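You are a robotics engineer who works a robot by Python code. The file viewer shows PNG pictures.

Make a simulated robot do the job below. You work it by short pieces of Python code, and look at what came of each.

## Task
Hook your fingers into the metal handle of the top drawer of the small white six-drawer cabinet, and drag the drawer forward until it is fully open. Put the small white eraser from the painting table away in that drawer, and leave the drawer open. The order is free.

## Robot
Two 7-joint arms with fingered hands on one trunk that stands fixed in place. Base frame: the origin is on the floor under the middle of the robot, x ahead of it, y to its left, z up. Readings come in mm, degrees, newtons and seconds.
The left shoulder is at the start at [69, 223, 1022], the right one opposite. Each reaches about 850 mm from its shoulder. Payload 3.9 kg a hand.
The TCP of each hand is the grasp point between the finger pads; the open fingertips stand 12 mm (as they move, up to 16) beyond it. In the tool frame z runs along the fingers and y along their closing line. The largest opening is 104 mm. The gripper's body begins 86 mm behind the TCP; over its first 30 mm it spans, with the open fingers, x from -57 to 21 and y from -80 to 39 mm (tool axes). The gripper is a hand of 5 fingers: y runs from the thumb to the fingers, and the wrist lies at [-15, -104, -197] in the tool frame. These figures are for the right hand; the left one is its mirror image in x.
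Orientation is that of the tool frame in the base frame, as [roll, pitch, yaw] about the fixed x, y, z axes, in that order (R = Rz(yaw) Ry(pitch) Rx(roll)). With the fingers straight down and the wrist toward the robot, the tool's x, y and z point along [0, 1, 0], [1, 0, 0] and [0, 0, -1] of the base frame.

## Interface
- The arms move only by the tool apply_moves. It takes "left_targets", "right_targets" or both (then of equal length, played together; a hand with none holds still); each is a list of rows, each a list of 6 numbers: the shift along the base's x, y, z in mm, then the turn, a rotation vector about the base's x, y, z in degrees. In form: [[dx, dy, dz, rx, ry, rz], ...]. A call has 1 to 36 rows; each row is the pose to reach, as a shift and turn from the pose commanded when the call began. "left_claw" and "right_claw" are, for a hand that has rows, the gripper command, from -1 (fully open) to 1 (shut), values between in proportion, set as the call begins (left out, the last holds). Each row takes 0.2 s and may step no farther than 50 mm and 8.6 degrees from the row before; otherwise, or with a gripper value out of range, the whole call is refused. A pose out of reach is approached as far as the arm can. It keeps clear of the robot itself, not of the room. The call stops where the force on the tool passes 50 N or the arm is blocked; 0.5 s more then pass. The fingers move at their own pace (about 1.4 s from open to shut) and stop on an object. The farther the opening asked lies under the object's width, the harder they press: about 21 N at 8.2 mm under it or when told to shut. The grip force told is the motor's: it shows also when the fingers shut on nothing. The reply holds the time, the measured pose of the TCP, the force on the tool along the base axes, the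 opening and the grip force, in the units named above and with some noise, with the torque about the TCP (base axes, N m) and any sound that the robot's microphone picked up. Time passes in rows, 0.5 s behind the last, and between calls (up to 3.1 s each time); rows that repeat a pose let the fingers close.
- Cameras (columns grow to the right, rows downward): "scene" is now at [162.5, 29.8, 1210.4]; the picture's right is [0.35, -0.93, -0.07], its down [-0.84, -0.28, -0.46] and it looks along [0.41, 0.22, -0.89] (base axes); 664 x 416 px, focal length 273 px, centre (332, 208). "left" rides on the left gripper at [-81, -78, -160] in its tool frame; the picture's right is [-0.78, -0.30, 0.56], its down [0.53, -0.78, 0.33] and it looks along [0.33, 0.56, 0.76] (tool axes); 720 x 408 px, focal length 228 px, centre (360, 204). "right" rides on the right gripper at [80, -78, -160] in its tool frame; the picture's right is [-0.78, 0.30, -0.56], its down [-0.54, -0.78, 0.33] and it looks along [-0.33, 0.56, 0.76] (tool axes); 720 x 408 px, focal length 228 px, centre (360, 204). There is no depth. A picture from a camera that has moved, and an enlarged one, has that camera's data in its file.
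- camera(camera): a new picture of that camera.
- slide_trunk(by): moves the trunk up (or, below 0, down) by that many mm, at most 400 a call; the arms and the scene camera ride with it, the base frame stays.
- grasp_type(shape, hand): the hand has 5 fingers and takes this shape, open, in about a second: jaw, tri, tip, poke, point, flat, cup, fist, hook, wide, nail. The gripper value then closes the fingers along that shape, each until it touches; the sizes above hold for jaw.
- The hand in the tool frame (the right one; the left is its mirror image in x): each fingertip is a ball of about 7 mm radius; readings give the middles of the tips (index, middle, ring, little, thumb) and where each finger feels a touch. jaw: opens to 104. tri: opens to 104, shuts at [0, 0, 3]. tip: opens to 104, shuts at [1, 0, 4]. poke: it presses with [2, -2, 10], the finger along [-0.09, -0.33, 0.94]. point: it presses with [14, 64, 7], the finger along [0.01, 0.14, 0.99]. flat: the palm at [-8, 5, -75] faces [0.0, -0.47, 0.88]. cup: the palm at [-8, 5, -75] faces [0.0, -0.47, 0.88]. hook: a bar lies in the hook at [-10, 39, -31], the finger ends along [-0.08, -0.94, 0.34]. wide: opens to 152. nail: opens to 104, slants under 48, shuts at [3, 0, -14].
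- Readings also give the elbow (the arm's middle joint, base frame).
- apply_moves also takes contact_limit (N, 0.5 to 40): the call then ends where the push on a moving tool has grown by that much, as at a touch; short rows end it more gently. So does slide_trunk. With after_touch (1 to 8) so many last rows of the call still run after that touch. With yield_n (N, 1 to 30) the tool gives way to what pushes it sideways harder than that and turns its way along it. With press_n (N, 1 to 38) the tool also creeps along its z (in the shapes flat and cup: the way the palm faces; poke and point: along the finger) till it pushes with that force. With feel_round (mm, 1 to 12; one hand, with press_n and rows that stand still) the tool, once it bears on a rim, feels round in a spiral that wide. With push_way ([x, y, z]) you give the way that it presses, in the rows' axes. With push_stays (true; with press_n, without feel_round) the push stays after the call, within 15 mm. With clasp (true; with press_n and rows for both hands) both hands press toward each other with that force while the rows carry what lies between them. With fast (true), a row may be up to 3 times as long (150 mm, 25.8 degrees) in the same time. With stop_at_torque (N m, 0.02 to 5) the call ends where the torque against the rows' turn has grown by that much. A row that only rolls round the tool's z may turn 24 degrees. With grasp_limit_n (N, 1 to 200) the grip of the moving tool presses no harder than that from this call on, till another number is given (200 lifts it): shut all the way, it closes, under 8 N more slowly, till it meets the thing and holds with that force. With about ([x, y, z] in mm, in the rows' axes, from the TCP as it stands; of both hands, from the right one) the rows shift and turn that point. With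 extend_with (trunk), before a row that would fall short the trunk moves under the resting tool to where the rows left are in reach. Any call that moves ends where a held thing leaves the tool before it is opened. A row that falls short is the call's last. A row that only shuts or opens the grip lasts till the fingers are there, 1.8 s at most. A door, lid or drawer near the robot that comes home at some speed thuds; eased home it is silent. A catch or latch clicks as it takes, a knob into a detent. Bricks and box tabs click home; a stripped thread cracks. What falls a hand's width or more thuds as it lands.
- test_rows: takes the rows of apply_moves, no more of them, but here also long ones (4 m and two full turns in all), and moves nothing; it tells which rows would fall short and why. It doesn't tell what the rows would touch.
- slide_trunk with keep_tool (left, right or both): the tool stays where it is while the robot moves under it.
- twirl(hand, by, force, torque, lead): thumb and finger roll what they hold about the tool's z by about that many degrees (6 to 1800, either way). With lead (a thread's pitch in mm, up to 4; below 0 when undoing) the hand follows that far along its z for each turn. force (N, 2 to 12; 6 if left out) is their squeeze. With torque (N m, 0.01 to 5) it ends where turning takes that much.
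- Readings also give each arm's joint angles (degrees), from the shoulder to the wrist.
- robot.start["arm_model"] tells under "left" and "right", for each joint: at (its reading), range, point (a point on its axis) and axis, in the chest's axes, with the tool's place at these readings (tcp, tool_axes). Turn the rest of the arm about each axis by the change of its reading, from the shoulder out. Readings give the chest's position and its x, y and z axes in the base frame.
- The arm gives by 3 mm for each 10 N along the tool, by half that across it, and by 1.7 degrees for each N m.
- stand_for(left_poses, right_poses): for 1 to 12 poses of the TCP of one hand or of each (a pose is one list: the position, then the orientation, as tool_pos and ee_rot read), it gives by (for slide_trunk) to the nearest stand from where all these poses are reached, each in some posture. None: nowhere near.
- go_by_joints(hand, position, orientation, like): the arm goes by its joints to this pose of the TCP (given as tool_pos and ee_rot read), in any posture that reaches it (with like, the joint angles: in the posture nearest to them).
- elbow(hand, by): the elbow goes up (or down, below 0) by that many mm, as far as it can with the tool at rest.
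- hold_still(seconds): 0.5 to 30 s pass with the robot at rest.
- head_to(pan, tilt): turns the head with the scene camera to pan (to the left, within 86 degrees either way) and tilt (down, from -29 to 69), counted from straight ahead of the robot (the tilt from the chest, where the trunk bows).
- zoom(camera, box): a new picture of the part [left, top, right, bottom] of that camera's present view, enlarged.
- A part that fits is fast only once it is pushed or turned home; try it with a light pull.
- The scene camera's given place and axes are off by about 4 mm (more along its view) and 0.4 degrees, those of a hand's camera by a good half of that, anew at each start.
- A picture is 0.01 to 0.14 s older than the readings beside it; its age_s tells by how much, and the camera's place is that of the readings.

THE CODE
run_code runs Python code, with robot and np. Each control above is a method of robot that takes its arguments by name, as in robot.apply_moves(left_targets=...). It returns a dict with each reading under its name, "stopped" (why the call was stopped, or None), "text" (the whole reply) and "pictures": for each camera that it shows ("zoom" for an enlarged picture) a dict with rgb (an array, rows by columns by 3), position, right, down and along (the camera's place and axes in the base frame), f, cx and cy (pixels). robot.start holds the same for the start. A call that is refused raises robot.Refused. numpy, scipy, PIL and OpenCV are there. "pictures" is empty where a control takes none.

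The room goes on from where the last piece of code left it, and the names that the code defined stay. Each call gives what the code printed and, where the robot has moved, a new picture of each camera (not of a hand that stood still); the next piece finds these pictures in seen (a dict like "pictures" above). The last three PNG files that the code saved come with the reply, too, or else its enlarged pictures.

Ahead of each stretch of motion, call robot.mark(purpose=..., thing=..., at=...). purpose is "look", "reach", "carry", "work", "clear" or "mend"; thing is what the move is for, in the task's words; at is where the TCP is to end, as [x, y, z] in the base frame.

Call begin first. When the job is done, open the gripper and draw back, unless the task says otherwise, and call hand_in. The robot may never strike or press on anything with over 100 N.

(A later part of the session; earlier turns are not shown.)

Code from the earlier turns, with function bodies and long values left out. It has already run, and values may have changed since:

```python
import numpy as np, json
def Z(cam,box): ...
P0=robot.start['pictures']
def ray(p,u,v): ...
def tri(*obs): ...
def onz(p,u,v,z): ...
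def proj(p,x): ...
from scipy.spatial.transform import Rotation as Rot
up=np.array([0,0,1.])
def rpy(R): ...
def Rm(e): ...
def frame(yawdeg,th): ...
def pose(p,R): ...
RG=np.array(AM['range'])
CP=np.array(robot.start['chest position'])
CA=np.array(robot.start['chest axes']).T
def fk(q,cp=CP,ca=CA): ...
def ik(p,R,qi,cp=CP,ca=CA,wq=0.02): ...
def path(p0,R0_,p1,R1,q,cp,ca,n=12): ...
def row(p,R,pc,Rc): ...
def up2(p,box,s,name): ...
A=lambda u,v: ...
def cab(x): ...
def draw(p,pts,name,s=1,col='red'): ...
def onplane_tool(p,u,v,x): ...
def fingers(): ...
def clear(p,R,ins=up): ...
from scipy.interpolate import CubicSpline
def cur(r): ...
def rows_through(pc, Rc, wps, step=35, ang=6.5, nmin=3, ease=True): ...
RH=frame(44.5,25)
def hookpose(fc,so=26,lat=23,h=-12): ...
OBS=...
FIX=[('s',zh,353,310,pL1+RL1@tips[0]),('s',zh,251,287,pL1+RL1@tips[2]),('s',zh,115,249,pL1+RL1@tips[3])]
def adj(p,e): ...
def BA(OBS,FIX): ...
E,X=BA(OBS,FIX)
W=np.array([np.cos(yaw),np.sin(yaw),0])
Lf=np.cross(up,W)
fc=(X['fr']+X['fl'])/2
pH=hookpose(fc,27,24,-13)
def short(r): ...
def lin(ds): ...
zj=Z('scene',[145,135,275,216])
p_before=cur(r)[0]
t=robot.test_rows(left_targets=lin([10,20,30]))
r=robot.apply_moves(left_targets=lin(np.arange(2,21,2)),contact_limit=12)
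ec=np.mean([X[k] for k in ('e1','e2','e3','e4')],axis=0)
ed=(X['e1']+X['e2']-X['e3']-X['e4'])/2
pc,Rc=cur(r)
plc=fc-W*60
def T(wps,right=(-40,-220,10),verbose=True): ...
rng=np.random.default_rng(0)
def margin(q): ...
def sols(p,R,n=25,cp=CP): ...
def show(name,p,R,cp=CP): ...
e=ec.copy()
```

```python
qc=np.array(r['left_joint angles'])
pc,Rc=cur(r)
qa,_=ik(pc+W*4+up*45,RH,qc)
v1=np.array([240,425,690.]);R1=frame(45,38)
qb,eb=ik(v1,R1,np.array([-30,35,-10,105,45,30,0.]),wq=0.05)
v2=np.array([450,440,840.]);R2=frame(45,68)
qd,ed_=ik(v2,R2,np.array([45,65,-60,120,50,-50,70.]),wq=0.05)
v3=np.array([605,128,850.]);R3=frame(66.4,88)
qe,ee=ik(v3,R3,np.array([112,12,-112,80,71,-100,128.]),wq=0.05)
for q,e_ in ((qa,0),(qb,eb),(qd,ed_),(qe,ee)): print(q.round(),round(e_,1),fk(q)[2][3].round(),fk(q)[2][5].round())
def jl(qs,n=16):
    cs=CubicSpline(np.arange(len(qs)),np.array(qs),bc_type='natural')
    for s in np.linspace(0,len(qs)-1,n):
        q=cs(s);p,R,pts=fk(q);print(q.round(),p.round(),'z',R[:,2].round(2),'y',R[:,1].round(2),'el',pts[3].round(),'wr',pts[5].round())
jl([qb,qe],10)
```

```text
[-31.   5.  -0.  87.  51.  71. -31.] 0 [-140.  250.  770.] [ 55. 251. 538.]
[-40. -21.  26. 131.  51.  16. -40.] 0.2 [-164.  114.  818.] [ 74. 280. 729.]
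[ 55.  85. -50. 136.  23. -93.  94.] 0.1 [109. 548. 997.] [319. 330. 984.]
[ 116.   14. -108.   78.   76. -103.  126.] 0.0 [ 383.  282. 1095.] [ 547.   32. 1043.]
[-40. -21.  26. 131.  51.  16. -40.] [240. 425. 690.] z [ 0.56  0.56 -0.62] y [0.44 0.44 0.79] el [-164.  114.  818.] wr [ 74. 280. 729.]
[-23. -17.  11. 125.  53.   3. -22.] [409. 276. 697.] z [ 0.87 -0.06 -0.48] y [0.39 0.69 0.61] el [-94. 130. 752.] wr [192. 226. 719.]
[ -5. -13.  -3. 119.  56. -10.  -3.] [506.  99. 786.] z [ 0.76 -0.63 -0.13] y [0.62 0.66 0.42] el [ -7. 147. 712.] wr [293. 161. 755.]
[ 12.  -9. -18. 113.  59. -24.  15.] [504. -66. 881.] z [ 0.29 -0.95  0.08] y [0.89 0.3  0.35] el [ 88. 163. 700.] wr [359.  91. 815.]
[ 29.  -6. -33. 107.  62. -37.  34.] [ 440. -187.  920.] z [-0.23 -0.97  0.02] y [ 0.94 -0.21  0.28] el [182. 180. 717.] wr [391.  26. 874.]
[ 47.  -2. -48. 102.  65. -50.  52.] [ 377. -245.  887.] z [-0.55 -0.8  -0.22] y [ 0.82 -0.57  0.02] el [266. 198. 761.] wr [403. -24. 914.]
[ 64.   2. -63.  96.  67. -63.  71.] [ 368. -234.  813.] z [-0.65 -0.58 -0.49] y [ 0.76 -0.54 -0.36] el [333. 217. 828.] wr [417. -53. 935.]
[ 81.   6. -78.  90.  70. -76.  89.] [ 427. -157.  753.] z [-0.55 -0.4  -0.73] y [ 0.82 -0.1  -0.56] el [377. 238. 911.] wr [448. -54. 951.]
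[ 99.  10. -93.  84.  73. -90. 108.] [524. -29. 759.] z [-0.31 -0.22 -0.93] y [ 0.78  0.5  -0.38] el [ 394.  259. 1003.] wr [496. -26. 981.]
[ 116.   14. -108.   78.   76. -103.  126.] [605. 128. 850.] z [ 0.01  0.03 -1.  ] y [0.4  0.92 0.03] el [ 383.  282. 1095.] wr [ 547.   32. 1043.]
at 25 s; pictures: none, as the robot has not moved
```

```python
import itertools,time,re
e=ec.copy();e[2]=765
RE=frame(66.5,90)
t0=time.time()
for (y1,th1),(p2,y2,th2) in itertools.product([(45,38),(45,55),(20,45),(65,50)],[((420,500,800),45,75),((470,450,840),60,70),((420,520,800),20,80),((500,400,840),45,85)]):
    wps=[(pc+W*4+up*45,RH),(np.array([260,450,690.]),frame(y1,th1)),(np.array(p2,float),frame(y2,th2)),(np.array([560,260,850.]),frame(62,86)),(e+up*70,RE),(e,RE),
         (e+up*55,RE),(np.array([540,340,815.]),frame(58,90)),(plc+up*230-W*10,frame(47,90)),(plc,frame(45,90))]
    print(y1,th1,p2,y2,th2,T(wps,right=(-60,-280,0))[:150])
print(time.time()-t0)
```

```text
45 38 (420, 500, 800) 45 75 left hand would fall short: row 3, 4, 5, 9, 10 (row 3: joint 4, 5 at its end (1 is at the shoulder); short by 79.0 mm and 14.0 degrees; another postur
45 38 (470, 450, 840) 60 70 left hand would fall short: row 5, 9, 10 (row 5: the arm would meet the robot's body; short by 36.0 mm and 1.0 degrees; another posture of the arm rea
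45 38 (420, 520, 800) 20 80 left hand would fall short: row 4, 5, 6, 7, 8, 9, 10 (row 4: joint 2, 5 at its end (1 is at the shoulder); short by 267.0 mm and 40.0 degrees; another
45 38 (500, 400, 840) 45 85 left hand would fall short: row 3, 5, 9, 10 (row 3: joint 4 at its end (1 is at the shoulder); short by 190.0 mm and 32.0 degrees; another posture of 
45 55 (420, 500, 800) 45 75 left hand would fall short: row 3, 4, 5, 9, 10 (row 3: joint 4, 5 at its end (1 is at the shoulder); short by 113.0 mm and 11.0 degrees; another postu
45 55 (470, 450, 840) 60 70 left hand would fall short: row 3, 5, 9, 10 (row 3: joint 4 at its end (1 is at the shoulder); short by 206.0 mm and 17.0 degrees; another posture of 
45 55 (420, 520, 800) 20 80 left hand would fall short: row 4, 5, 6, 7, 8, 9, 10 (row 4: joint 2, 5 at its end (1 is at the shoulder); short by 268.0 mm and 40.0 degrees; another
45 55 (500, 400, 840) 45 85 left hand would fall short: row 3, 4, 5, 9, 10 (row 3: joint 4 at its end (1 is at the shoulder); short by 249.0 mm and 26.0 degrees; another posture 
20 45 (420, 500, 800) 45 75 left hand would fall short: row 3, 4, 5, 6, 7, 8, 9, 10 (row 3: joint 5 at its end (1 is at the shoulder); short by 72.0 mm and 15.0 degrees; another 
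20 45 (470, 450, 840) 60 70 left hand would fall short: row 3, 5, 9, 10 (row 3: joint 4 at its end (1 is at the shoulder); short by 140.0 mm and 26.0 degrees; another posture of 
20 45 (420, 520, 800) 20 80 every row is in reach
20 45 (500, 400, 840) 45 85 left hand would fall short: row 3, 4, 5, 6, 9, 10 (row 3: joint 4 at its end (1 is at the shoulder); short by 188.0 mm and 31.0 degrees; another postu
65 50 (420, 500, 800) 45 75 left hand would fall short: row 3, 5, 9, 10 (row 3: joint 5, 7 at its end (1 is at the shoulder); short by 59.0 mm and 10.0 degrees; another posture o
65 50 (470, 450, 840) 60 70 left hand would fall short: row 5, 9, 10 (row 5: the arm would meet the robot's body; short by 36.0 mm and 1.0 degrees; another posture of the arm rea
65 50 (420, 520, 800) 20 80 left hand would fall short: row 3, 4, 5, 7, 9, 10 (row 3: joint 4, 5 at its end (1 is at the shoulder); short by 114.0 mm and 30.0 degrees; another po
65 50 (500, 400, 840) 45 85 left hand would fall short: row 5, 9, 10 (row 5: the arm would meet the robot's body; short by 31.0 mm and 1.0 degrees; another posture of the arm rea
11.901036500930786
at 25 s; pictures: scene
```

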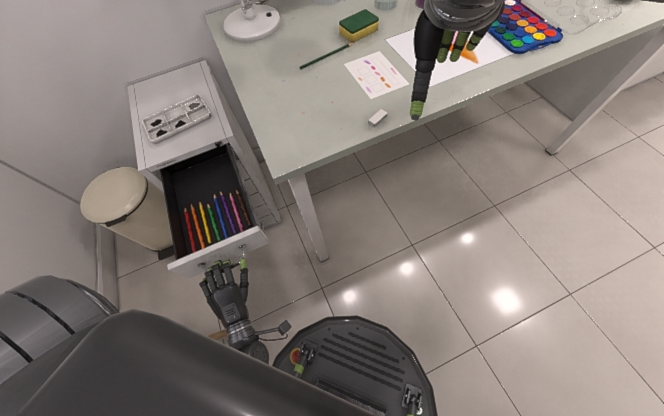

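```python
tail=[(np.array([560,260,850.]),frame(62,86)),(e+up*70,RE),(e,RE),(e+up*55,RE),(np.array([540,340,815.]),frame(58,90)),(plc+up*230-W*10,frame(47,90)),(plc,frame(45,90))]
for (p1,y1,th1),(p2,y2,th2) in itertools.product([((260,450,690),20,45),((260,450,670),10,45),((280,470,670),20,55),((290,480,660),10,55),((300,490,660),30,60)],[((420,520,800),20,80),((420,520,780),10,80),((450,500,800),25,80),((420,540,760),30,85)]):
    wps=[(pc+W*4+up*45,RH),(np.array(p1,float),frame(y1,th1)),(np.array(p2,float),frame(y2,th2))]+tail
    print(p1,y1,th1,p2,y2,th2,T(wps,right=(-60,-280,0))[:110])
```

```text
(260, 450, 690) 20 45 (420, 520, 800) 20 80 every row is in reach
(260, 450, 690) 20 45 (420, 520, 780) 10 80 every row is in reach
(260, 450, 690) 20 45 (450, 500, 800) 25 80 every row is in reach
(260, 450, 690) 20 45 (420, 540, 760) 30 85 every row is in reach
(260, 450, 670) 10 45 (420, 520, 800) 20 80 every row is in reach
(260, 450, 670) 10 45 (420, 520, 780) 10 80 every row is in reach
(260, 450, 670) 10 45 (450, 500, 800) 25 80 every row is in reach
(260, 450, 670) 10 45 (420, 540, 760) 30 85 every row is in reach
(280, 470, 670) 20 55 (420, 520, 800) 20 80 every row is in reach
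(280, 470, 670) 20 55 (420, 520, 780) 10 80 every row is in reach
(280, 470, 670) 20 55 (450, 500, 800) 25 80 every row is in reach
(280, 470, 670) 20 55 (420, 540, 760) 30 85 every row is in reach
(290, 480, 660) 10 55 (420, 520, 800) 20 80 every row is in reach
(290, 480, 660) 10 55 (420, 520, 780) 10 80 every row is in reach
(290, 480, 660) 10 55 (450, 500, 800) 25 80 every row is in reach
(290, 480, 660) 10 55 (420, 540, 760) 30 85 every row is in reach
(300, 490, 660) 30 60 (420, 520, 800) 20 80 left hand would fall short: row 4, 5, 6, 7, 8, 9, 10 (row 4: joint 2, 5 at its end (1 is at the shoulder); sho
(300, 490, 660) 30 60 (420, 520, 780) 10 80 left hand would fall short: row 4, 5, 6, 7, 8, 9, 10 (row 4: joint 2, 5 at its end (1 is at the shoulder); sho
(300, 490, 660) 30 60 (450, 500, 800) 25 80 left hand would fall short: row 4, 5, 6, 7, 8, 9, 10 (row 4: joint 2, 5 at its end (1 is at the shoulder); sho
(300, 490, 660) 30 60 (420, 540, 760) 30 85 left hand would fall short: row 4, 5, 6, 7, 8, 9, 10 (row 4: joint 2, 5 at its end (1 is at the shoulder); sho
at 25 s; pictures: scene
```

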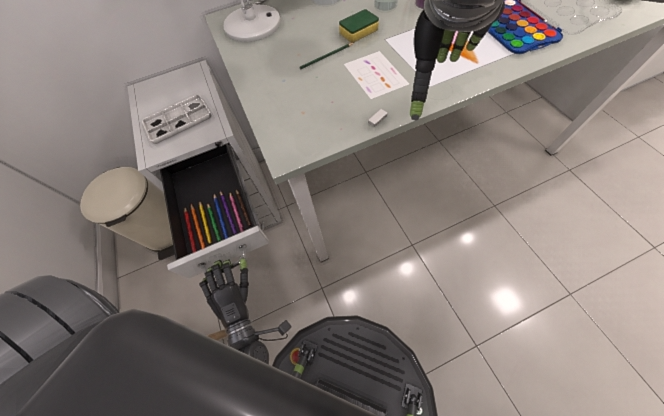

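```python
pc,Rc=cur(r);Rc=RH.copy();pc=pc+np.array([0,0,-2.])
un=[pc+W*3+up*3,pc+W*4+up*12,pc+W*3+up*26,pc+up*44,pc-W*5+up*68,pc-W*3+up*98]
rowsA=[row(x,RH,pc,Rc) for x in un]
prepick=np.array([ec[0]-4,ec[1]+3,838.])
wps=[(np.array([265,450,685.]),frame(15,45)),(np.array([440,490,800.]),frame(25,78)),(np.array([560,270,850.]),frame(58,87)),(prepick,RE)]
K=np.array([rowsA[-1]]+[row(p,R,pc,Rc) for p,R in wps])
d=np.maximum(np.linalg.norm(np.diff(K[:,:3],axis=0),axis=1)/38,np.linalg.norm(np.diff(K[:,3:],axis=0),axis=1)/6.5)
tt=np.r_[0,np.cumsum(d)]
cs=CubicSpline(tt,K,bc_type=((1,np.array([3,3,24,0,0,-1.5])),(2,np.zeros(6))))
n=25;v=np.minimum(1,np.arange(n,0,-1)/3.5);s=np.cumsum(v)/v.sum()*tt[-1]
rowsL=rowsA+[[float(x) for x in q] for q in cs(s)]
def chk(rows):
    a=np.vstack([np.zeros(6),rows]);Rs=Rot.from_rotvec(a[:,3:],degrees=True)
    return np.linalg.norm(np.diff(a[:,:3],axis=0),axis=1).max().round(1),np.degrees((Rs[1:]*Rs[:-1].inv()).magnitude()).max().round(1)
print(len(rowsL),chk(rowsL))
for q in rowsL[5:]:
    p_=pc+q[:3];print(p_.round(),cab(p_).round(),end=' | ')
N=len(rowsL);sm=lambda x:(lambda u:u*u*(3-2*u))(np.clip(x,0,1))
rowsR=[[float(v*sm((i-5)/16)) for v in (-40,-260,0)]+[0,0,0] for i in range(N)]
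ext=[row(p,R,pc,Rc) for p,R in [(e,RE),(e+up*55,RE),(np.array([540,340,815.]),frame(58,90)),(plc+up*230-W*10,frame(47,90)),(plc,frame(45,90))]]
t=robot.test_rows(left_targets=rowsL+ext,right_targets=rowsR+[rowsR[-1]]*5);print();print(t['text'])
```

```text
31 (np.float64(39.2), np.float64(7.5))
[219. 392. 600.] [347.   3.  49.] | [222. 396. 620.] [342.   4.  69.] | [225. 403. 635.] [335.   7.  84.] | [230. 413. 648.] [325.  11.  97.] | [237. 424. 660.] [311.  13. 109.] | [249. 437. 672.] [294.  14. 121.] | [266. 451. 686.] [272.  12. 135.] | [289. 465. 703.] [245.   6. 152.] | [317. 479. 722.] [216.  -5. 171.] | [348. 489. 742.] [187. -19. 191.] | [380. 496. 763.] [160. -37. 211.] | [411. 497. 782.] [137. -58. 231.] | [439. 490. 800.] [122. -83. 248.] | [464. 475. 814.] [ 115. -111.  263.] | [485. 453. 826.] [ 116. -142.  275.] | [503. 425. 835.] [ 123. -174.  284.] | [519. 392. 842.] [ 135. -208.  291.] | [532. 356. 847.] [ 151. -243.  296.] | [545. 319. 849.] [ 168. -278.  298.] | [556. 282. 850.] [ 186. -313.  299.] | [568. 246. 849.] [ 203. -346.  298.] | [579. 213. 847.] [ 219. -378.  296.] | [591. 180. 844.] [ 234. -409.  293.] | [601. 153. 841.] [ 246. -436.  290.] | [607. 135. 839.] [ 254. -453.  288.] | [610. 126. 838.] [ 258. -462.  287.] | 
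every row is in reach
left fingertips at the last pose, as now bent (base frame): [[453.0, 610.0, 549.0], [443.0, 627.0, 542.0], [426.0, 635.0, 548.0], [405.0, 642.0, 563.0], [493.0, 592.0, 574.0]]
right fingertips at the last pose, as now bent (base frame): [[514.0, -215.0, 953.0], [515.0, -232.0, 952.0], [515.0, -249.0, 956.0], [513.0, -264.0, 975.0], [397.0, -221.0, 954.0]]
at 25 s; pictures: scene
```

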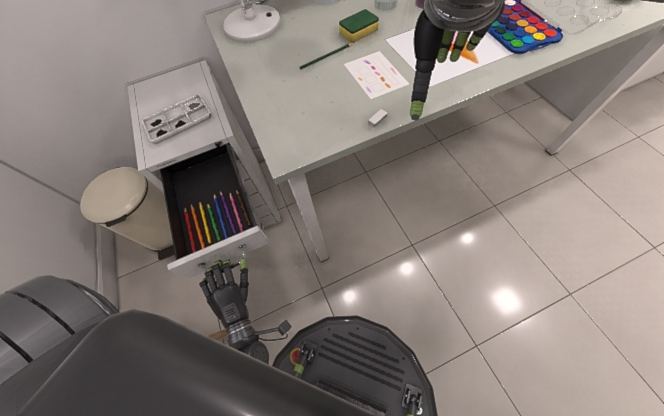

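```python
zl=Z('left',[380,0,520,80])
print('base',onz(P0['left'],305,122,765),onz(P0['scene'],250,22,765))
b=onz(P0['left'],299,117,800)
for uv in [(205,60),(195,0)]:
    o,d=ray(P0['left'],*uv)
    print(uv,[(o+d*s).round().tolist() for s in (500,600,700,800)])
o,d=ray(zl,230,170);print('now',o,[(o+d*s).round().tolist() for s in (900,1000,1100,1200)])
```

```text
base [873.3 584.6 765. ] [871.3 588.4 765. ]
(205, 60) [[710.0, 552.0, 1050.0], [802.0, 590.0, 1037.0], [893.0, 628.0, 1024.0], [984.0, 667.0, 1011.0]]
(195, 0) [[734.0, 496.0, 1093.0], [830.0, 524.0, 1089.0], [926.0, 551.0, 1085.0], [1022.0, 579.0, 1081.0]]
now [151.8 213.7 504.6] [[831.0, 588.0, 961.0], [907.0, 630.0, 1012.0], [982.0, 671.0, 1062.0], [1058.0, 713.0, 1113.0]]
at 25 s; pictures: 124_zoom.png
```

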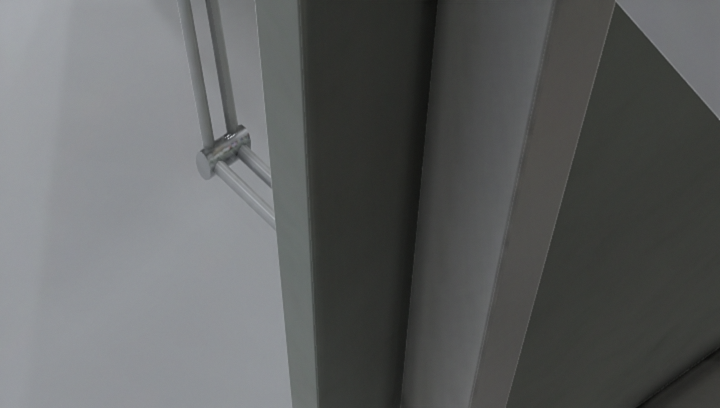

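```python
robot.mark(purpose='reach',thing='small white eraser',at=[614.,123.,762.])
r=robot.apply_moves(left_targets=rowsL,right_targets=rowsR);short(r);print(r['right_tool_pos'],r['right_elbow'],r['chest position'])
```

```text
stopped None
time 33.4
left_tool_pos [611.4, 127.6, 841.0]
left_ee_rot [180.0, -0.1, 156.3]
left_force [0.4, 0.9, 0.4]
left_moment [-0.03, -0.01, 0.02]
left_opening 40.0
left_finger_force 0.1
left_fingertips [[-8.1, 33.4, -16.0], [9.7, 37.5, -10.3], [28.1, 31.1, -16.5], [46.4, 21.2, -30.6], [-49.9, 47.9, -41.9]]
left_joint angles [110.4, 15.6, -99.5, 77.2, 69.2, -106.8, 123.7]
left_elbow [387.3, 291.6, 1066.6]
* left joints allow a turn about the tool's z of [200.0, -60.0]
* right joints allow a turn about the tool's z of [310.0, -40.0]
[456.3, -221.1, 955.9] [227.6, -504.1, 1082.7] [32.1, -0.9, 1027.0]
at 33 s; pictures: scene, right, left
```

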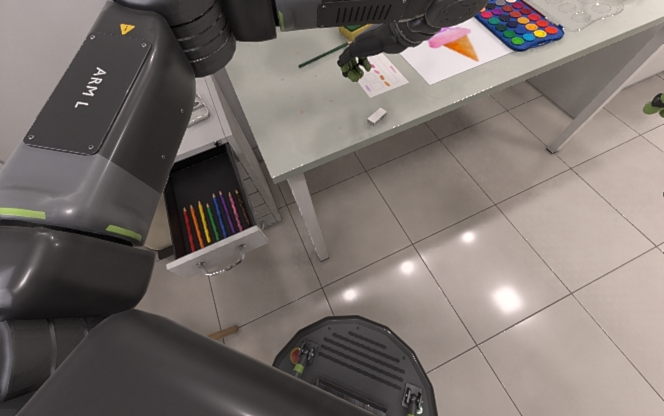

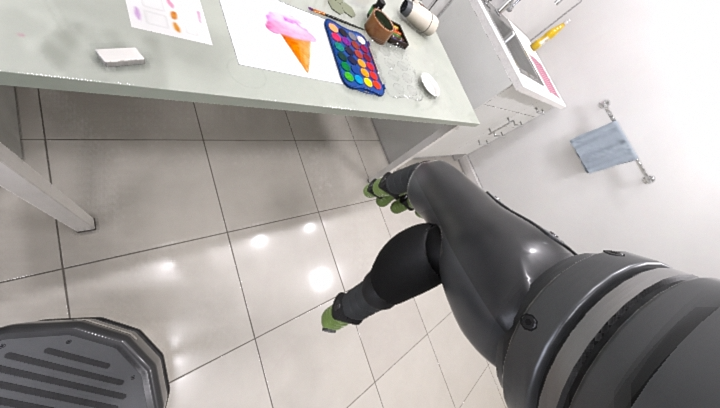

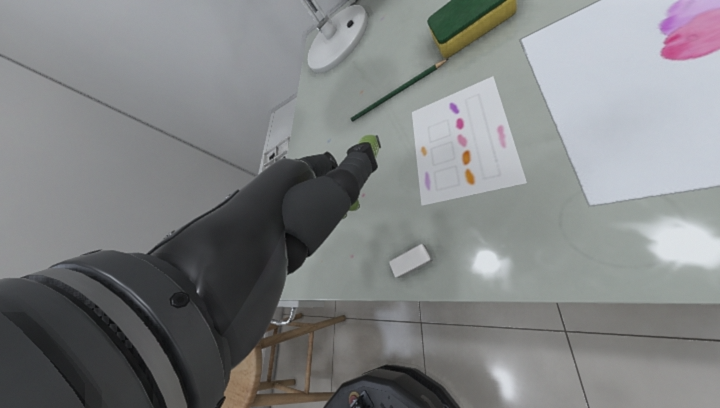

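```python
sl2=seen['left']
zm=Z('left',[350,225,470,293])
r=robot.grasp_type(shape='jaw',hand='left');short(r)
zn=Z('scene',[320,50,431,140])
for k in ('e1','e2','e3','e4','e3b','e4b'): print(k,proj(adj(zm,E['l']),X[k]).round())
print('pap',proj(adj(sl2,E['l']),X['pap']).round(1))
```

```text
stopped None
time 34.3
left_tool_pos [611.3, 127.3, 840.9]
left_ee_rot [180.0, -0.2, 156.3]
left_force [-0.2, 0.8, -0.9]
left_moment [-0.01, 0.03, -0.03]
left_opening 98.3
left_finger_force 0.1
left_fingertips [[-6.0, 59.3, 2.8], [10.7, 56.9, 2.7], [28.6, 57.1, -0.3], [44.4, 56.4, -17.4], [-6.1, -55.3, 2.8]]
left_joint angles [110.4, 15.5, -99.5, 77.2, 69.2, -106.8, 123.7]
left_elbow [387.3, 291.6, 1066.6]
e1 [450. 114.]
e2 [499. 208.]
e3 [286. 316.]
e4 [246. 223.]
e3b [313. 319.]
e4b [274. 228.]
pap [423.9 205.8]
at 34 s; pictures: scene, left, 127_zoom.png, 129_zoom.png
```

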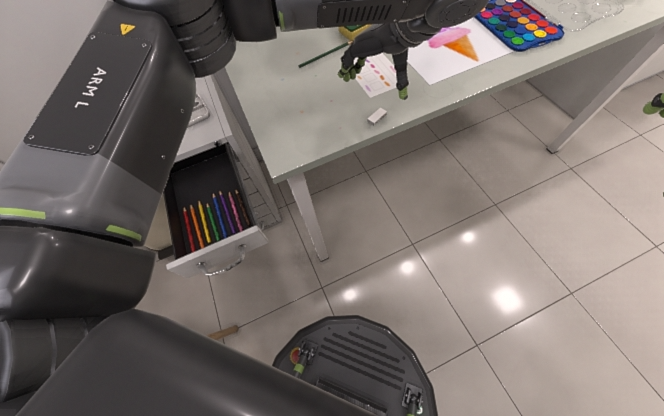

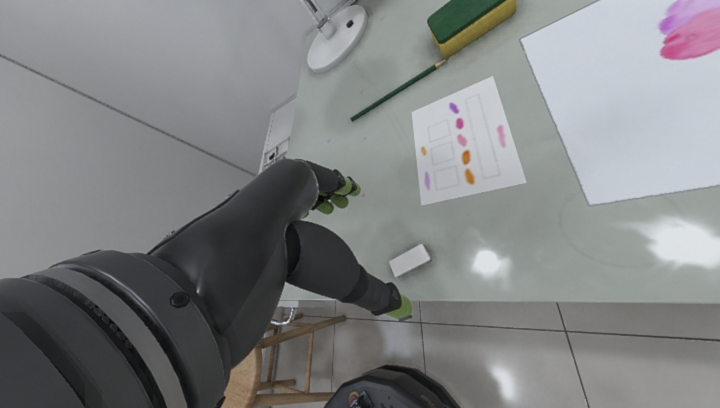

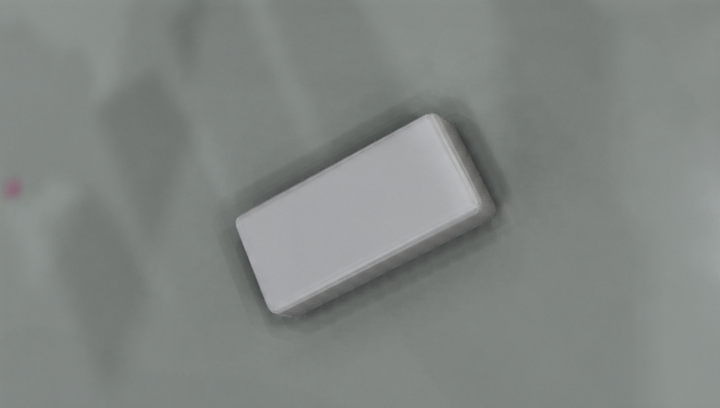

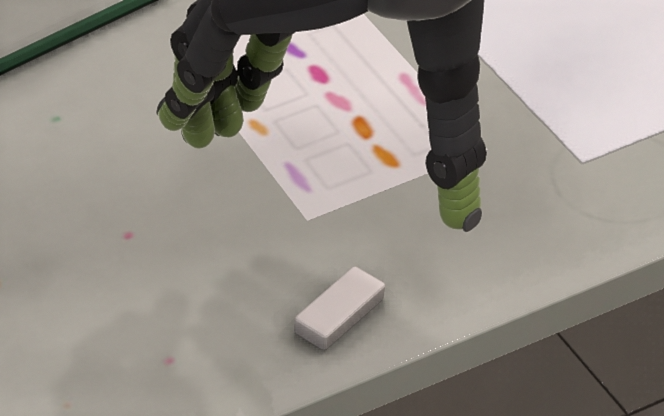

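```python
for k,uv in (('e1',(434,112)),('e2',(483,208)),('e3',(274,315)),('e4',(235,221))): OBS[k].append(('l',zm,*uv))
for k,uv in (('e1',(355,266)),('e2',(385,284)),('e3',(325,337)),('e4',(294,318))): OBS[k].append(('s',zn,*uv))
OBS['pap']+= [('l',sl2,421.5,205.5),('s',zn,308,220)]
pc,Rc=cur(r);tj=np.array(r['left_fingertips'])
FIX2=FIX+[('s',zn,460,210,pc+Rc@tj[4]),('s',zn,198,131,pc+Rc@tj[2]),('s',zn,227,121,pc+Rc@tj[1])]
E,X=BA(OBS,FIX2)
ec=np.mean([X[k] for k in ('e1','e2','e3','e4')],axis=0);ed=(X['e1']+X['e2']-X['e3']-X['e4'])/2
print(ec,np.linalg.norm(ed),np.degrees(np.arctan2(ed[1],ed[0])),np.linalg.norm(X['e1']-X['e2']))
print('by the hand camera alone',np.mean([onz(zm,*uv,ec[2]) for uv in ((434,112),(483,208),(274,315),(235,221))],axis=0))
```

```text
rms 0.38204642618292955 max 1.1348196383884541
s [-2.67  3.39 -1.09 -0.06  0.13 -0.01]
l [-1.63  0.49 -1.05 -0.07 -0.1  -0.2 ]
r [-1.48  1.34 -1.5  -0.04 -0.11 -0.1 ]
fr [506.1 596.2 550.7] [ -0.5 -55.1  -0.5] [1.1 1.3 1.2]
fl [427.3 673.9 550.8] [ 0.3 55.6 -0.4] [1.  1.5 1.2]
fr2 [506.5 596.5 454. ] [ -1.  -55.2 -97.2] [1.3 1.7 1.7]
fl2 [427.3 674.3 454.1] [  0.1  55.8 -97.1] [1.1 2.  1.6]
mid [437.1 606.6 550.8] [41.   1.  -0.4] [1.  1.4 1.2]
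mid2 [436.5 605.5 454.6] [ 42.2   0.6 -96.7] [1.3 1.9 1.8]
lock [529.1 570.1 608.8] [  1.8 -89.8  57.5] [1.2 1.2 1.4]
tr [565.7 537.5 618.6] [  -1.1 -138.7   67.4] [1.3 1.1 1.4]
d1br [549.9 555.1 501.8] [  -2.3 -115.2  -49.4] [1.4 1.4 1.8]
d1bl [386.  715.4 503.9] [ 1.000e-01  1.141e+02 -4.730e+01] [1.4 2.8 2.2]
e1 [636.9 123.6 759.7] [ 241.3 -481.8  208.4] [1.  0.9 1.2]
e2 [629.4 106.3 759.7] [ 258.8 -488.7  208.5] [1.  0.9 1.2]
e3 [589.  123.9 759.7] [ 274.9 -447.7  208.5] [1.  0.9 1.2]
e4 [596.3 141.3 760. ] [ 257.4 -440.6  208.8] [0.9 0.9 1.2]
e3b [589.9 123.5 749.9] [ 274.5 -448.6  198.6] [1.3 1.  1.7]
e4b [597.1 140.8 749.8] [ 257.1 -441.5  198.6] [1.3 1.  1.6]
tc [397.4 281.3 747.5] [ 299.  -201.   196.2] [1.4 1.3 2.7]
pap [671.6 157.4 749.9] [ 192.8 -482.4  198.7] [1.3 0.9 1.4]
[612.87375548 123.77642347 759.77353547] 44.17940183230174 -23.561717206651107 18.793024660172215
by the hand camera alone [614.65  123.125 759.8  ]
at 34 s; pictures: none, as the robot has not moved
```

```python
RE=frame(66.4,90)
g=np.array([613.4,123.5,761.])+RE[:,0]*2
pc,Rc=cur(r)
wps=[pc+(g-pc)*np.array([min(1,s*2),min(1,s*2),s]) for s in np.linspace(0,1,17)[1:]]
rows=[row(x,RE,pc,Rc) for x in wps]
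t=robot.test_rows(left_targets=rows);print(t['text'].split('\n')[0])
robot.mark(purpose='reach',thing='small white eraser',at=[float(v) for v in g.round()])
r=robot.apply_moves(left_targets=rows,left_claw=0.33,contact_limit=2.5);short(r)
pc,Rc=cur(r);print((pc+np.array(r['left_fingertips'])@Rc.T).round(1))
zn=Z('scene',[335,80,425,145]);zm=Z('left',[290,170,430,270])
```

```text
every row is in reach
stopped stopped in row 16 (left hand): the force on the tool changed by as much as was asked; the commanded pose now lies on the row's line, as far along as the tool got
time 38.3
left_tool_pos [611.5, 124.3, 762.0]
left_ee_rot [180.0, -0.1, 156.3]
left_force [0.2, -0.2, 1.3]
left_moment [0.02, 0.03, 0.01]
left_opening 34.3
left_finger_force 0.1
left_fingertips [[-6.0, 24.3, 4.4], [11.3, 25.5, 3.5], [27.6, 26.7, 0.0], [42.9, 26.8, -11.8], [-0.2, -24.8, 3.4]]
left_touch [None, None, None, None, [-3.7, -29.2, 12.1]]
left_joint angles [105.1, 13.6, -106.2, 75.6, 67.7, -99.0, 128.4]
left_elbow [393.0, 282.9, 1032.5]
* left joints allow a turn about the tool's z of [200.0, -60.0]
* stopped in row 16 (left hand) the force on the tool changed by as much as was asked; the commanded pose now lies on the row's line, as far along as the tool got
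[[626.8 144.1 757.6]
 [611.4 152.2 758.5]
 [597.  159.8 762. ]
 [583.  166.1 773.9]
 [601.7 101.5 758.6]]
at 38 s; pictures: scene, left, 133_zoom.png, 134_zoom.png
```

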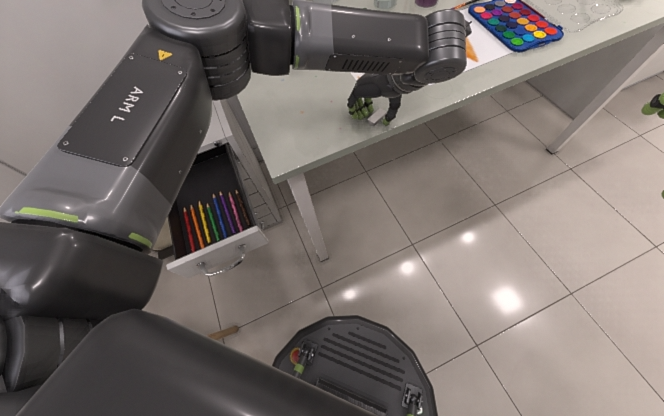

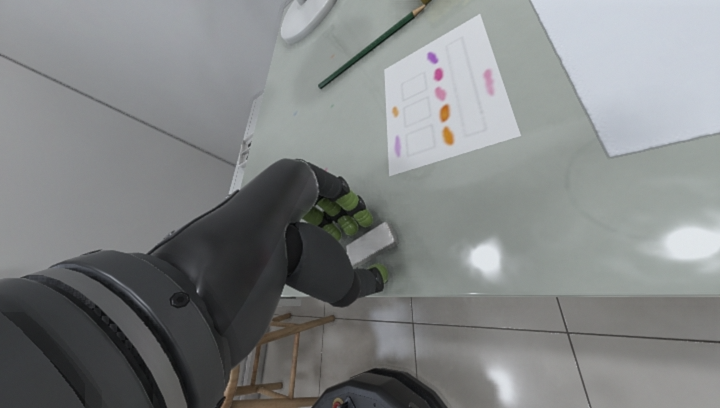

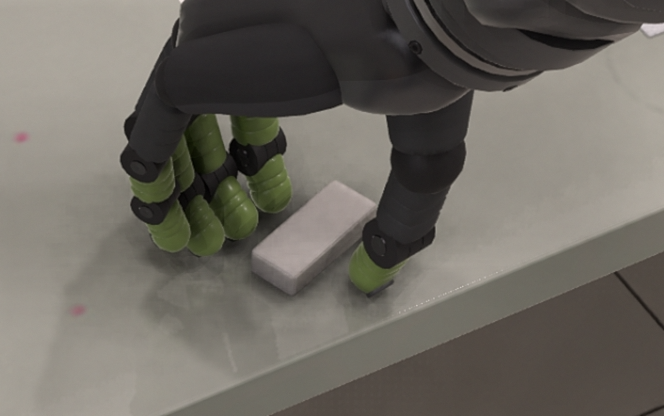

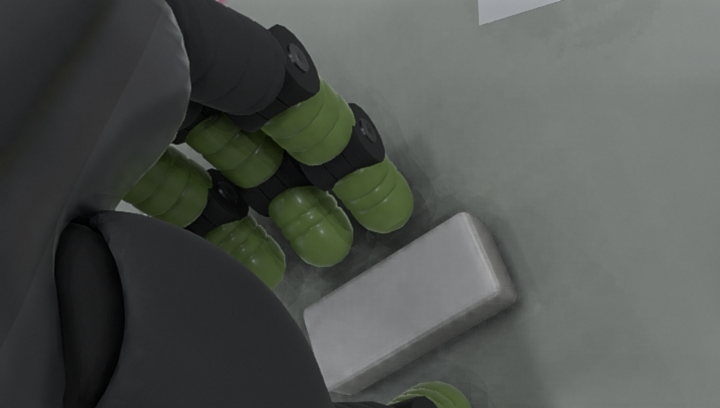

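```python
r=robot.apply_moves(left_targets=[[0,0,0,0,0,0]],left_claw=1,grasp_limit_n=9);short(r)
pc,Rc=cur(r);print((pc+np.array(r['left_fingertips'])@Rc.T).round(1))
zn=Z('scene',[335,80,425,145]);zm=Z('left',[290,170,430,270])
```

```text
stopped None
time 39.2
left_tool_pos [610.7, 124.5, 762.8]
left_ee_rot [179.9, 0.0, 156.4]
left_force [-0.2, -0.3, 1.5]
left_moment [-0.01, -0.01, 0.02]
left_opening 11.6
left_finger_force 5.5
left_fingertips [[-5.8, 14.4, 4.8], [10.6, 14.8, 5.5], [27.9, 14.2, -0.2], [42.0, 13.5, -11.9], [-0.1, -17.5, 4.1]]
left_touch [[-7.1, 9.3, 6.5], [11.6, 9.3, 4.3], None, None, [-1.6, -13.3, 6.6]]
left_joint angles [105.1, 13.7, -106.2, 75.6, 67.7, -99.0, 128.4]
left_elbow [393.0, 282.9, 1032.5]
* left_mean force [0.35, -0.44, 1.35]
* right_mean force [0.11, -0.06, -0.53]
* left joints allow a turn about the tool's z of [200.0, -60.0]
[[621.8 135.4 758. ]
 [606.9 142.3 757.3]
 [590.8 148.7 763. ]
 [577.6 153.7 774.7]
 [603.8 108.4 758.7]]
at 39 s; pictures: scene, left, 137_zoom.png, 138_zoom.png
```

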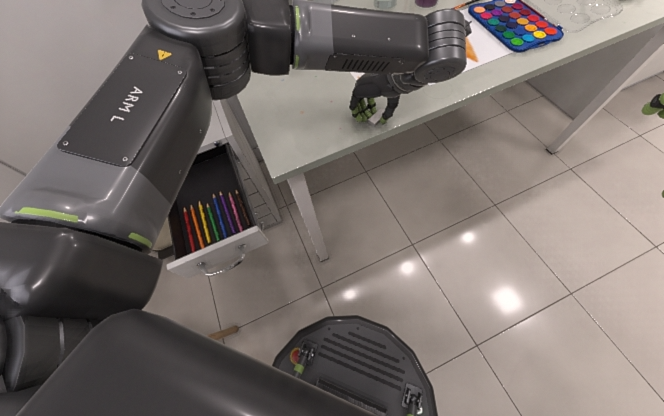

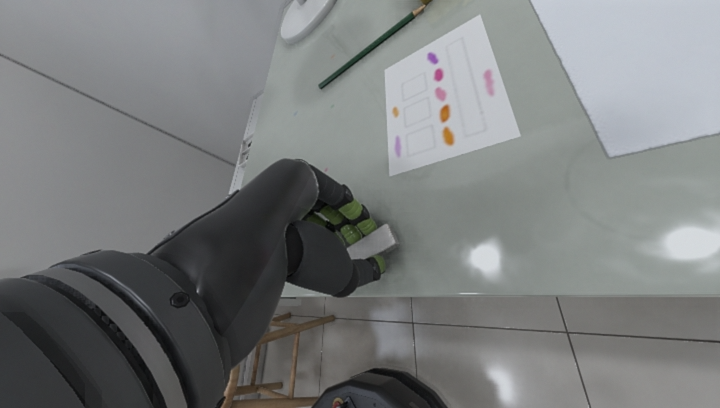

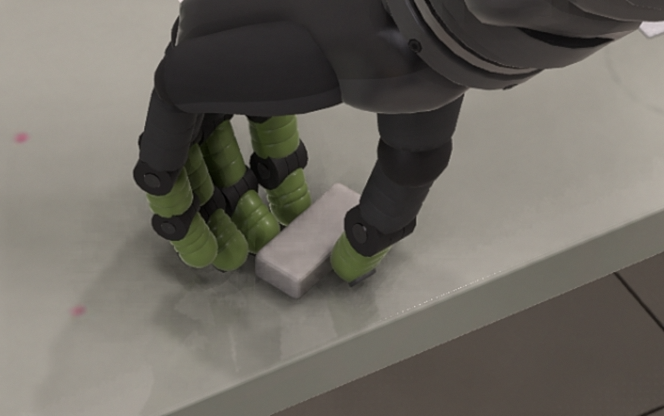

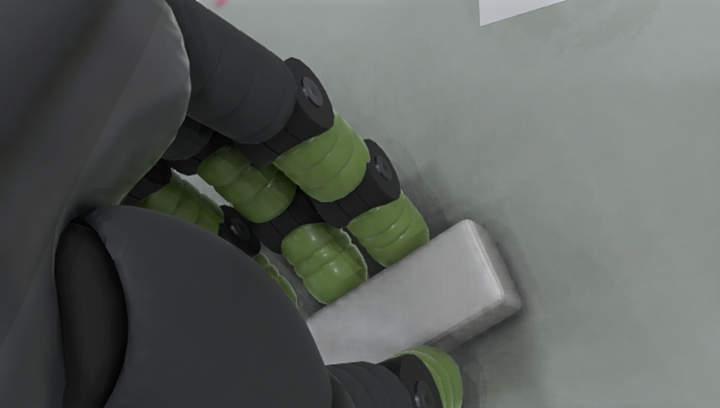

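```python
pc,Rc=cur(r)
def cabp(so,lat,z): p=fc-W*so+Lf*lat;p[2]=z;return p
RP=frame(45,88)
hover=cabp(86,8,620)
lift=[row(pc+up*h,Rc,pc,Rc) for h in (4,13,27)]
wps=[(pc+np.array([-15,35,52.]),frame(65,90)),(np.array([535,330,822.]),frame(57,90)),(cabp(100,-110,800),frame(49,89)),(cabp(95,-10,715),frame(45,88)),(hover,RP)]
K=np.array([lift[-1]]+[row(p,R,pc,Rc) for p,R in wps])
d=np.linalg.norm(np.diff(K[:,:3],axis=0),axis=1)/32;tt=np.r_[0,np.cumsum(d)]
cs=CubicSpline(tt,K,bc_type=((1,np.array([-4,10,26,0,0,0.])),(2,np.zeros(6))))
n=23;v=np.minimum(1,np.minimum(np.arange(n,0,-1)/4,(np.arange(n)+2)/3.5));s=np.cumsum(v)/v.sum()*tt[-1]
rowsL=lift+[[float(x) for x in q] for q in cs(s)]
print(len(rowsL),chk(rowsL))
for q in rowsL: p_=pc+q[:3];print(cab(p_)[:2].round(),p_[2].round(),end=' | ')
t=robot.test_rows(left_targets=rowsL+[row(cabp(78,8,575),RP,pc,Rc),row(cabp(56,8,520),RP,pc,Rc)]);print();print(t['text'].split('\n')[0])
if 'every row' in t['text']:
    robot.mark(purpose='carry',thing='small white eraser',at=[float(v) for v in cabp(56,8,528).round()])
    r=robot.apply_moves(left_targets=rowsL);short(r)
```

```text
26 (np.float64(32.5), np.float64(1.5))
[ 259. -463.] 767.0 | [ 259. -463.] 776.0 | [ 259. -463.] 790.0 | [ 255. -453.] 802.0 | [ 246. -430.] 814.0 | [ 234. -401.] 822.0 | [ 222. -373.] 827.0 | [ 210. -347.] 828.0 | [ 197. -320.] 827.0 | [ 184. -294.] 825.0 | [ 170. -268.] 822.0 | [ 155. -242.] 821.0 | [ 141. -215.] 819.0 | [ 128. -188.] 818.0 | [ 116. -161.] 814.0 | [ 106. -133.] 808.0 | [  99. -106.] 798.0 | [ 96. -78.] 784.0 | [ 95. -53.] 767.0 | [ 95. -31.] 746.0 | [ 95. -13.] 721.0 | [94. -2.] 694.0 | [91.  4.] 665.0 | [89.  6.] 643.0 | [87.  8.] 628.0 | [86.  8.] 620.0 | 
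every row is in reach
stopped None
time 45.6
left_tool_pos [400.3, 578.4, 621.6]
left_ee_rot [177.9, 0.4, 134.9]
left_force [0.1, 0.3, -0.2]
left_moment [0.01, 0.01, 0.03]
left_opening 15.4
left_finger_force 8.9
left_fingertips [[-5.8, 15.1, 4.0], [10.7, 14.8, 3.7], [27.7, 9.2, -0.1], [42.2, 11.0, -12.2], [0.0, -15.4, 3.0]]
left_touch [[-6.0, 9.6, 3.9], [11.8, 9.6, 3.3], None, None, [0.1, -10.2, 3.5]]
left_joint angles [98.3, 90.9, -126.5, 102.2, 26.4, -42.4, 98.4]
left_elbow [77.6, 551.1, 1009.5]
* left joints allow a turn about the tool's z of [30.0, -130.0]
at 46 s; pictures: scene, left
```

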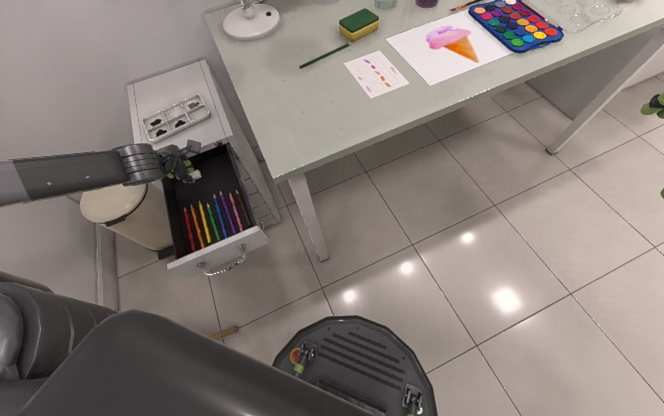

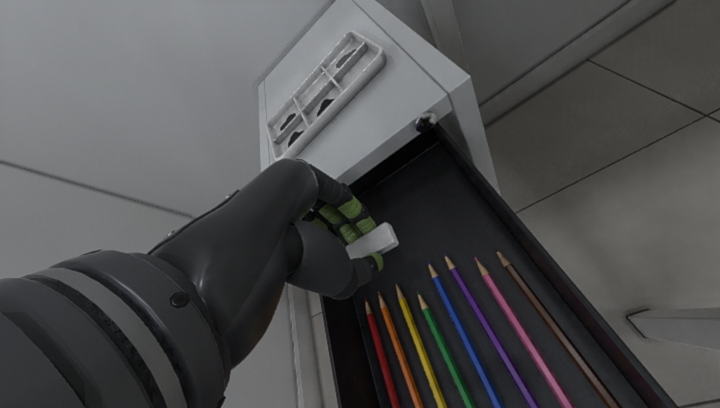

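```python
zo=Z('left',[340,215,530,323]);zp=Z('scene',[150,130,270,225])
zka=adj(zj,E['s']);sla=adj(seen['left'],E['l'])
for n,a,b in [('red',(204,368),(366,301)),('orange',(237,355),(379.5,293)),('yellow',(280,338),(396,284)),('green',(320,348),(418.5,293)),('blue',(352,299),(429.5,263)),('purple',(385,287),(445.5,256)),('pink',(434,292),(475,258)),('brown',(468,281),(497,251))]:
    x,er_=tri((zka,*a),(sla,*b));print(n,x,cab(x),er_)
```

```text
red [339.4 616.4 525.4] [103.1  77.  -25.8] [0.0, 0.0]
orange [354.3 605.2 521.4] [100.5  58.6 -29.8] [0.4, 0.4]
yellow [372.5 588.5 520.1] [ 99.4  33.9 -31.1] [0.4, 0.4]
green [373.9 559.4 522.2] [119.   12.3 -29. ] [0.0, 0.0]
blue [408.3 557.3 524.2] [ 96.2 -13.5 -27. ] [0.2, 0.2]
purple [421.5 542.9 524. ] [ 97.  -33.  -27.2] [0.3, 0.3]
pink [429.5 515.9 519.1] [110.5 -57.7 -32.1] [0.5, 0.5]
brown [442.2 498.7 520.6] [113.7 -78.9 -30.6] [0.5, 0.5]
at 46 s; pictures: 143_zoom.png, 144_zoom.png
```

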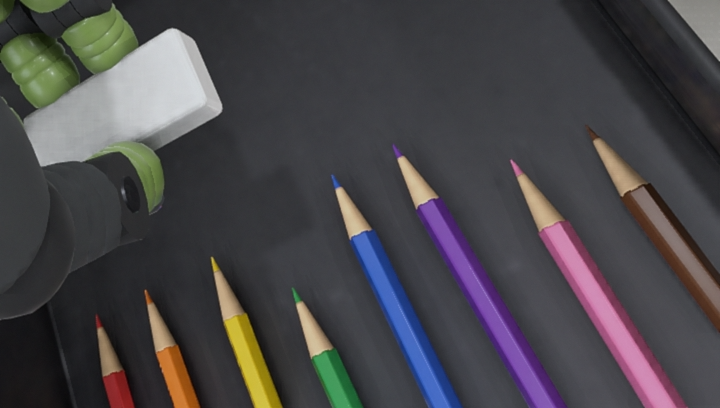

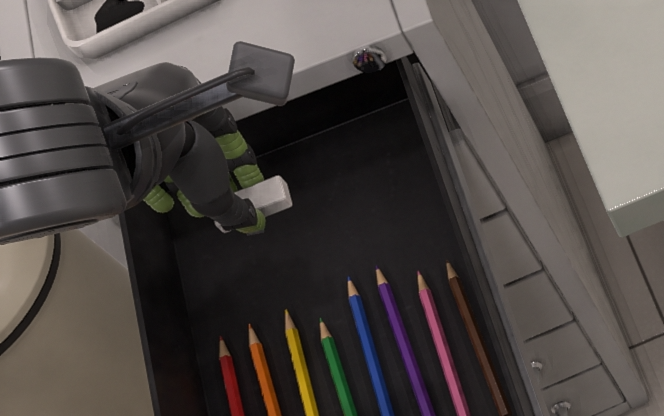

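```python
pc,Rc=cur(r)
RP=frame(45,89)
zs=np.r_[np.arange(612,540,-9),np.arange(536,521,-3)]
wps=[cabp(np.interp(z,[538,570,620],[65,76,86]),np.interp(z,[538,620],[12,8]),z) for z in zs]
rows=[row(x,RP,pc,Rc) for x in wps]
t=robot.test_rows(left_targets=rows);print(t['text'].split('\n')[0])
if 'every row' in t['text']:
    robot.mark(purpose='carry',thing='small white eraser',at=[float(v) for v in cabp(65,12,530).round()])
    r=robot.apply_moves(left_targets=rows,contact_limit=2.5);short(r)
    pc,Rc=cur(r);print(cab(pc))
    zo=Z('left',[290,170,480,278]);zp=Z('scene',[150,130,270,225])
```

```text
every row is in reach
stopped stopped in row 13 (left hand): the force on the tool changed by as much as was asked; the commanded pose now lies on the row's line, as far along as the tool got
time 50.5
left_tool_pos [410.2, 599.6, 528.6]
left_ee_rot [179.2, 0.0, 135.0]
left_force [0.2, -0.1, -0.1]
left_moment [0.0, -0.03, -0.01]
left_opening 14.4
left_finger_force 8.5
left_fingertips [[-5.8, 15.1, 4.0], [10.7, 14.8, 3.7], [27.7, 9.2, -0.1], [42.2, 11.0, -12.2], [0.0, -15.4, 3.0]]
left_touch [[-5.7, 9.2, 3.4], [11.4, 10.0, 4.9], None, None, [-0.2, -10.1, 3.7]]
left_joint angles [82.5, 76.3, -126.7, 83.5, 17.2, -30.7, 118.3]
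left_elbow [154.6, 538.6, 976.3]
* left joints allow a turn about the tool's z of [30.0, -120.0]
* stopped in row 13 (left hand) the force on the tool changed by as much as was asked; the commanded pose now lies on the row's line, as far along as the tool got
[ 64.9  15.1 -22.6]
at 51 s; pictures: scene, left, 147_zoom.png, 148_zoom.png
```

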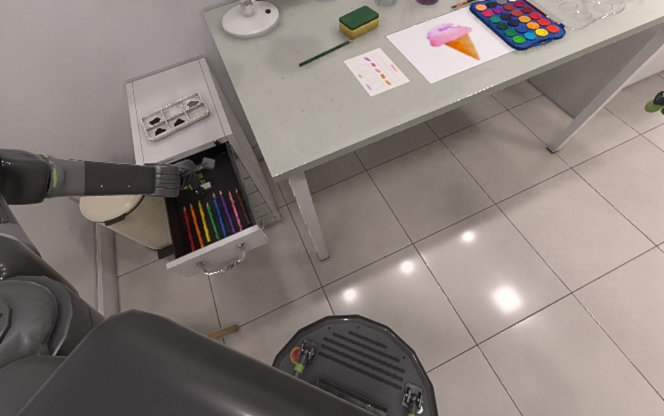

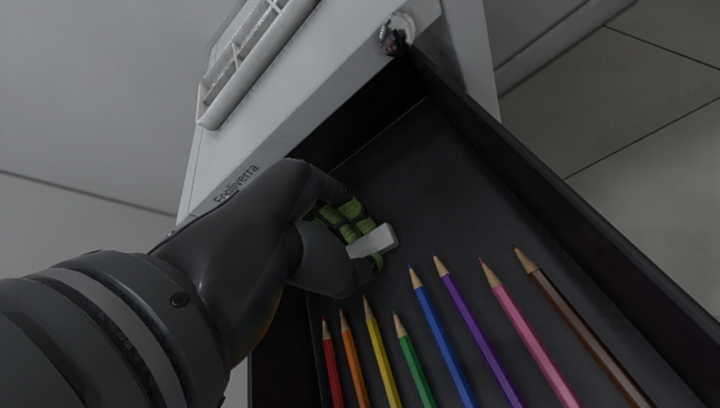

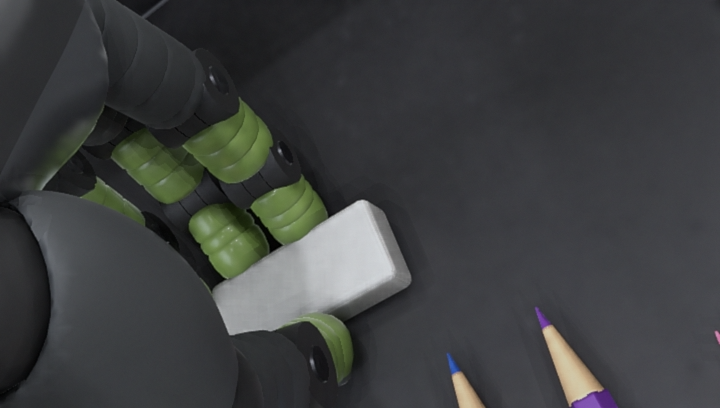

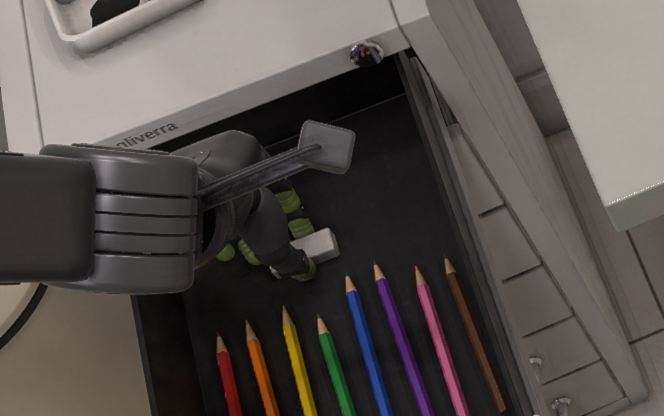

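```python
pc,Rc=cur(r)
robot.mark(purpose='clear',thing='small white eraser',at=[float(v) for v in cabp(150,30,800).round()])
wps=[pc,pc,pc,pc+up*4,cabp(67,14,545),cabp(74,14,563),cabp(85,14,588),cabp(97,15,618),cabp(108,17,650)]
rows=[row(x,Rc,pc,Rc) for x in wps]
wps2=[cabp(116,19,675),cabp(126,22,708),cabp(136,25,742),cabp(144,28,772),cabp(149,29,792),cabp(150,30,800)]
t=robot.test_rows(left_targets=rows+[row(x,frame(45,89-2*(i+1)),pc,Rc) for i,x in enumerate(wps2)]);print(t['text'].split('\n')[0])
if 'every row' in t['text']:
    r=robot.apply_moves(left_targets=rows,left_claw=0.36);short(r)
    if r['stopped'] is None:
        pc2=wps[-1]
        r=robot.apply_moves(left_targets=[row(x,frame(45,89-2*(i+1)),pc2,Rc) for i,x in enumerate(wps2)],left_claw=-1);short(r)
    zp=Z('scene',[140,120,300,290]);zo=Z('left',[300,170,560,400])
```

```text
every row is in reach
stopped None
time 53.7
left_tool_pos [381.0, 567.7, 646.5]
left_ee_rot [179.2, 0.0, 135.0]
left_force [-1.6, -0.3, -0.2]
left_moment [-0.04, 0.0, -0.04]
left_opening 33.5
left_finger_force 0.1
left_fingertips [[-6.0, 23.5, 4.0], [10.8, 23.2, 3.7], [28.5, 23.7, -0.7], [42.2, 26.5, -12.2], [-1.4, -24.9, 3.1]]
left_joint angles [93.7, 97.0, -116.7, 109.3, 30.8, -46.9, 91.0]
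left_elbow [45.8, 548.9, 1011.6]
* left joints allow a turn about the tool's z of [30.0, -120.0]
stopped None
time 56.1
left_tool_pos [341.8, 547.4, 797.6]
left_ee_rot [167.2, -0.3, 135.3]
left_force [0.5, -0.2, -0.1]
left_moment [-0.04, -0.03, 0.0]
left_opening 98.6
left_finger_force 0.1
left_fingertips [[-6.2, 57.9, 3.1], [11.7, 59.4, 3.6], [28.2, 59.6, -0.2], [43.4, 55.9, -18.2], [-0.5, -60.3, 2.1]]
left_joint angles [96.7, 116.9, -98.0, 134.0, 32.6, -62.5, 80.4]
left_elbow [-58.1, 524.0, 1028.9]
* left joints allow a turn about the tool's z of [40.0, -80.0]
at 56 s; pictures: scene, left, 153_zoom.png, 154_zoom.png
```

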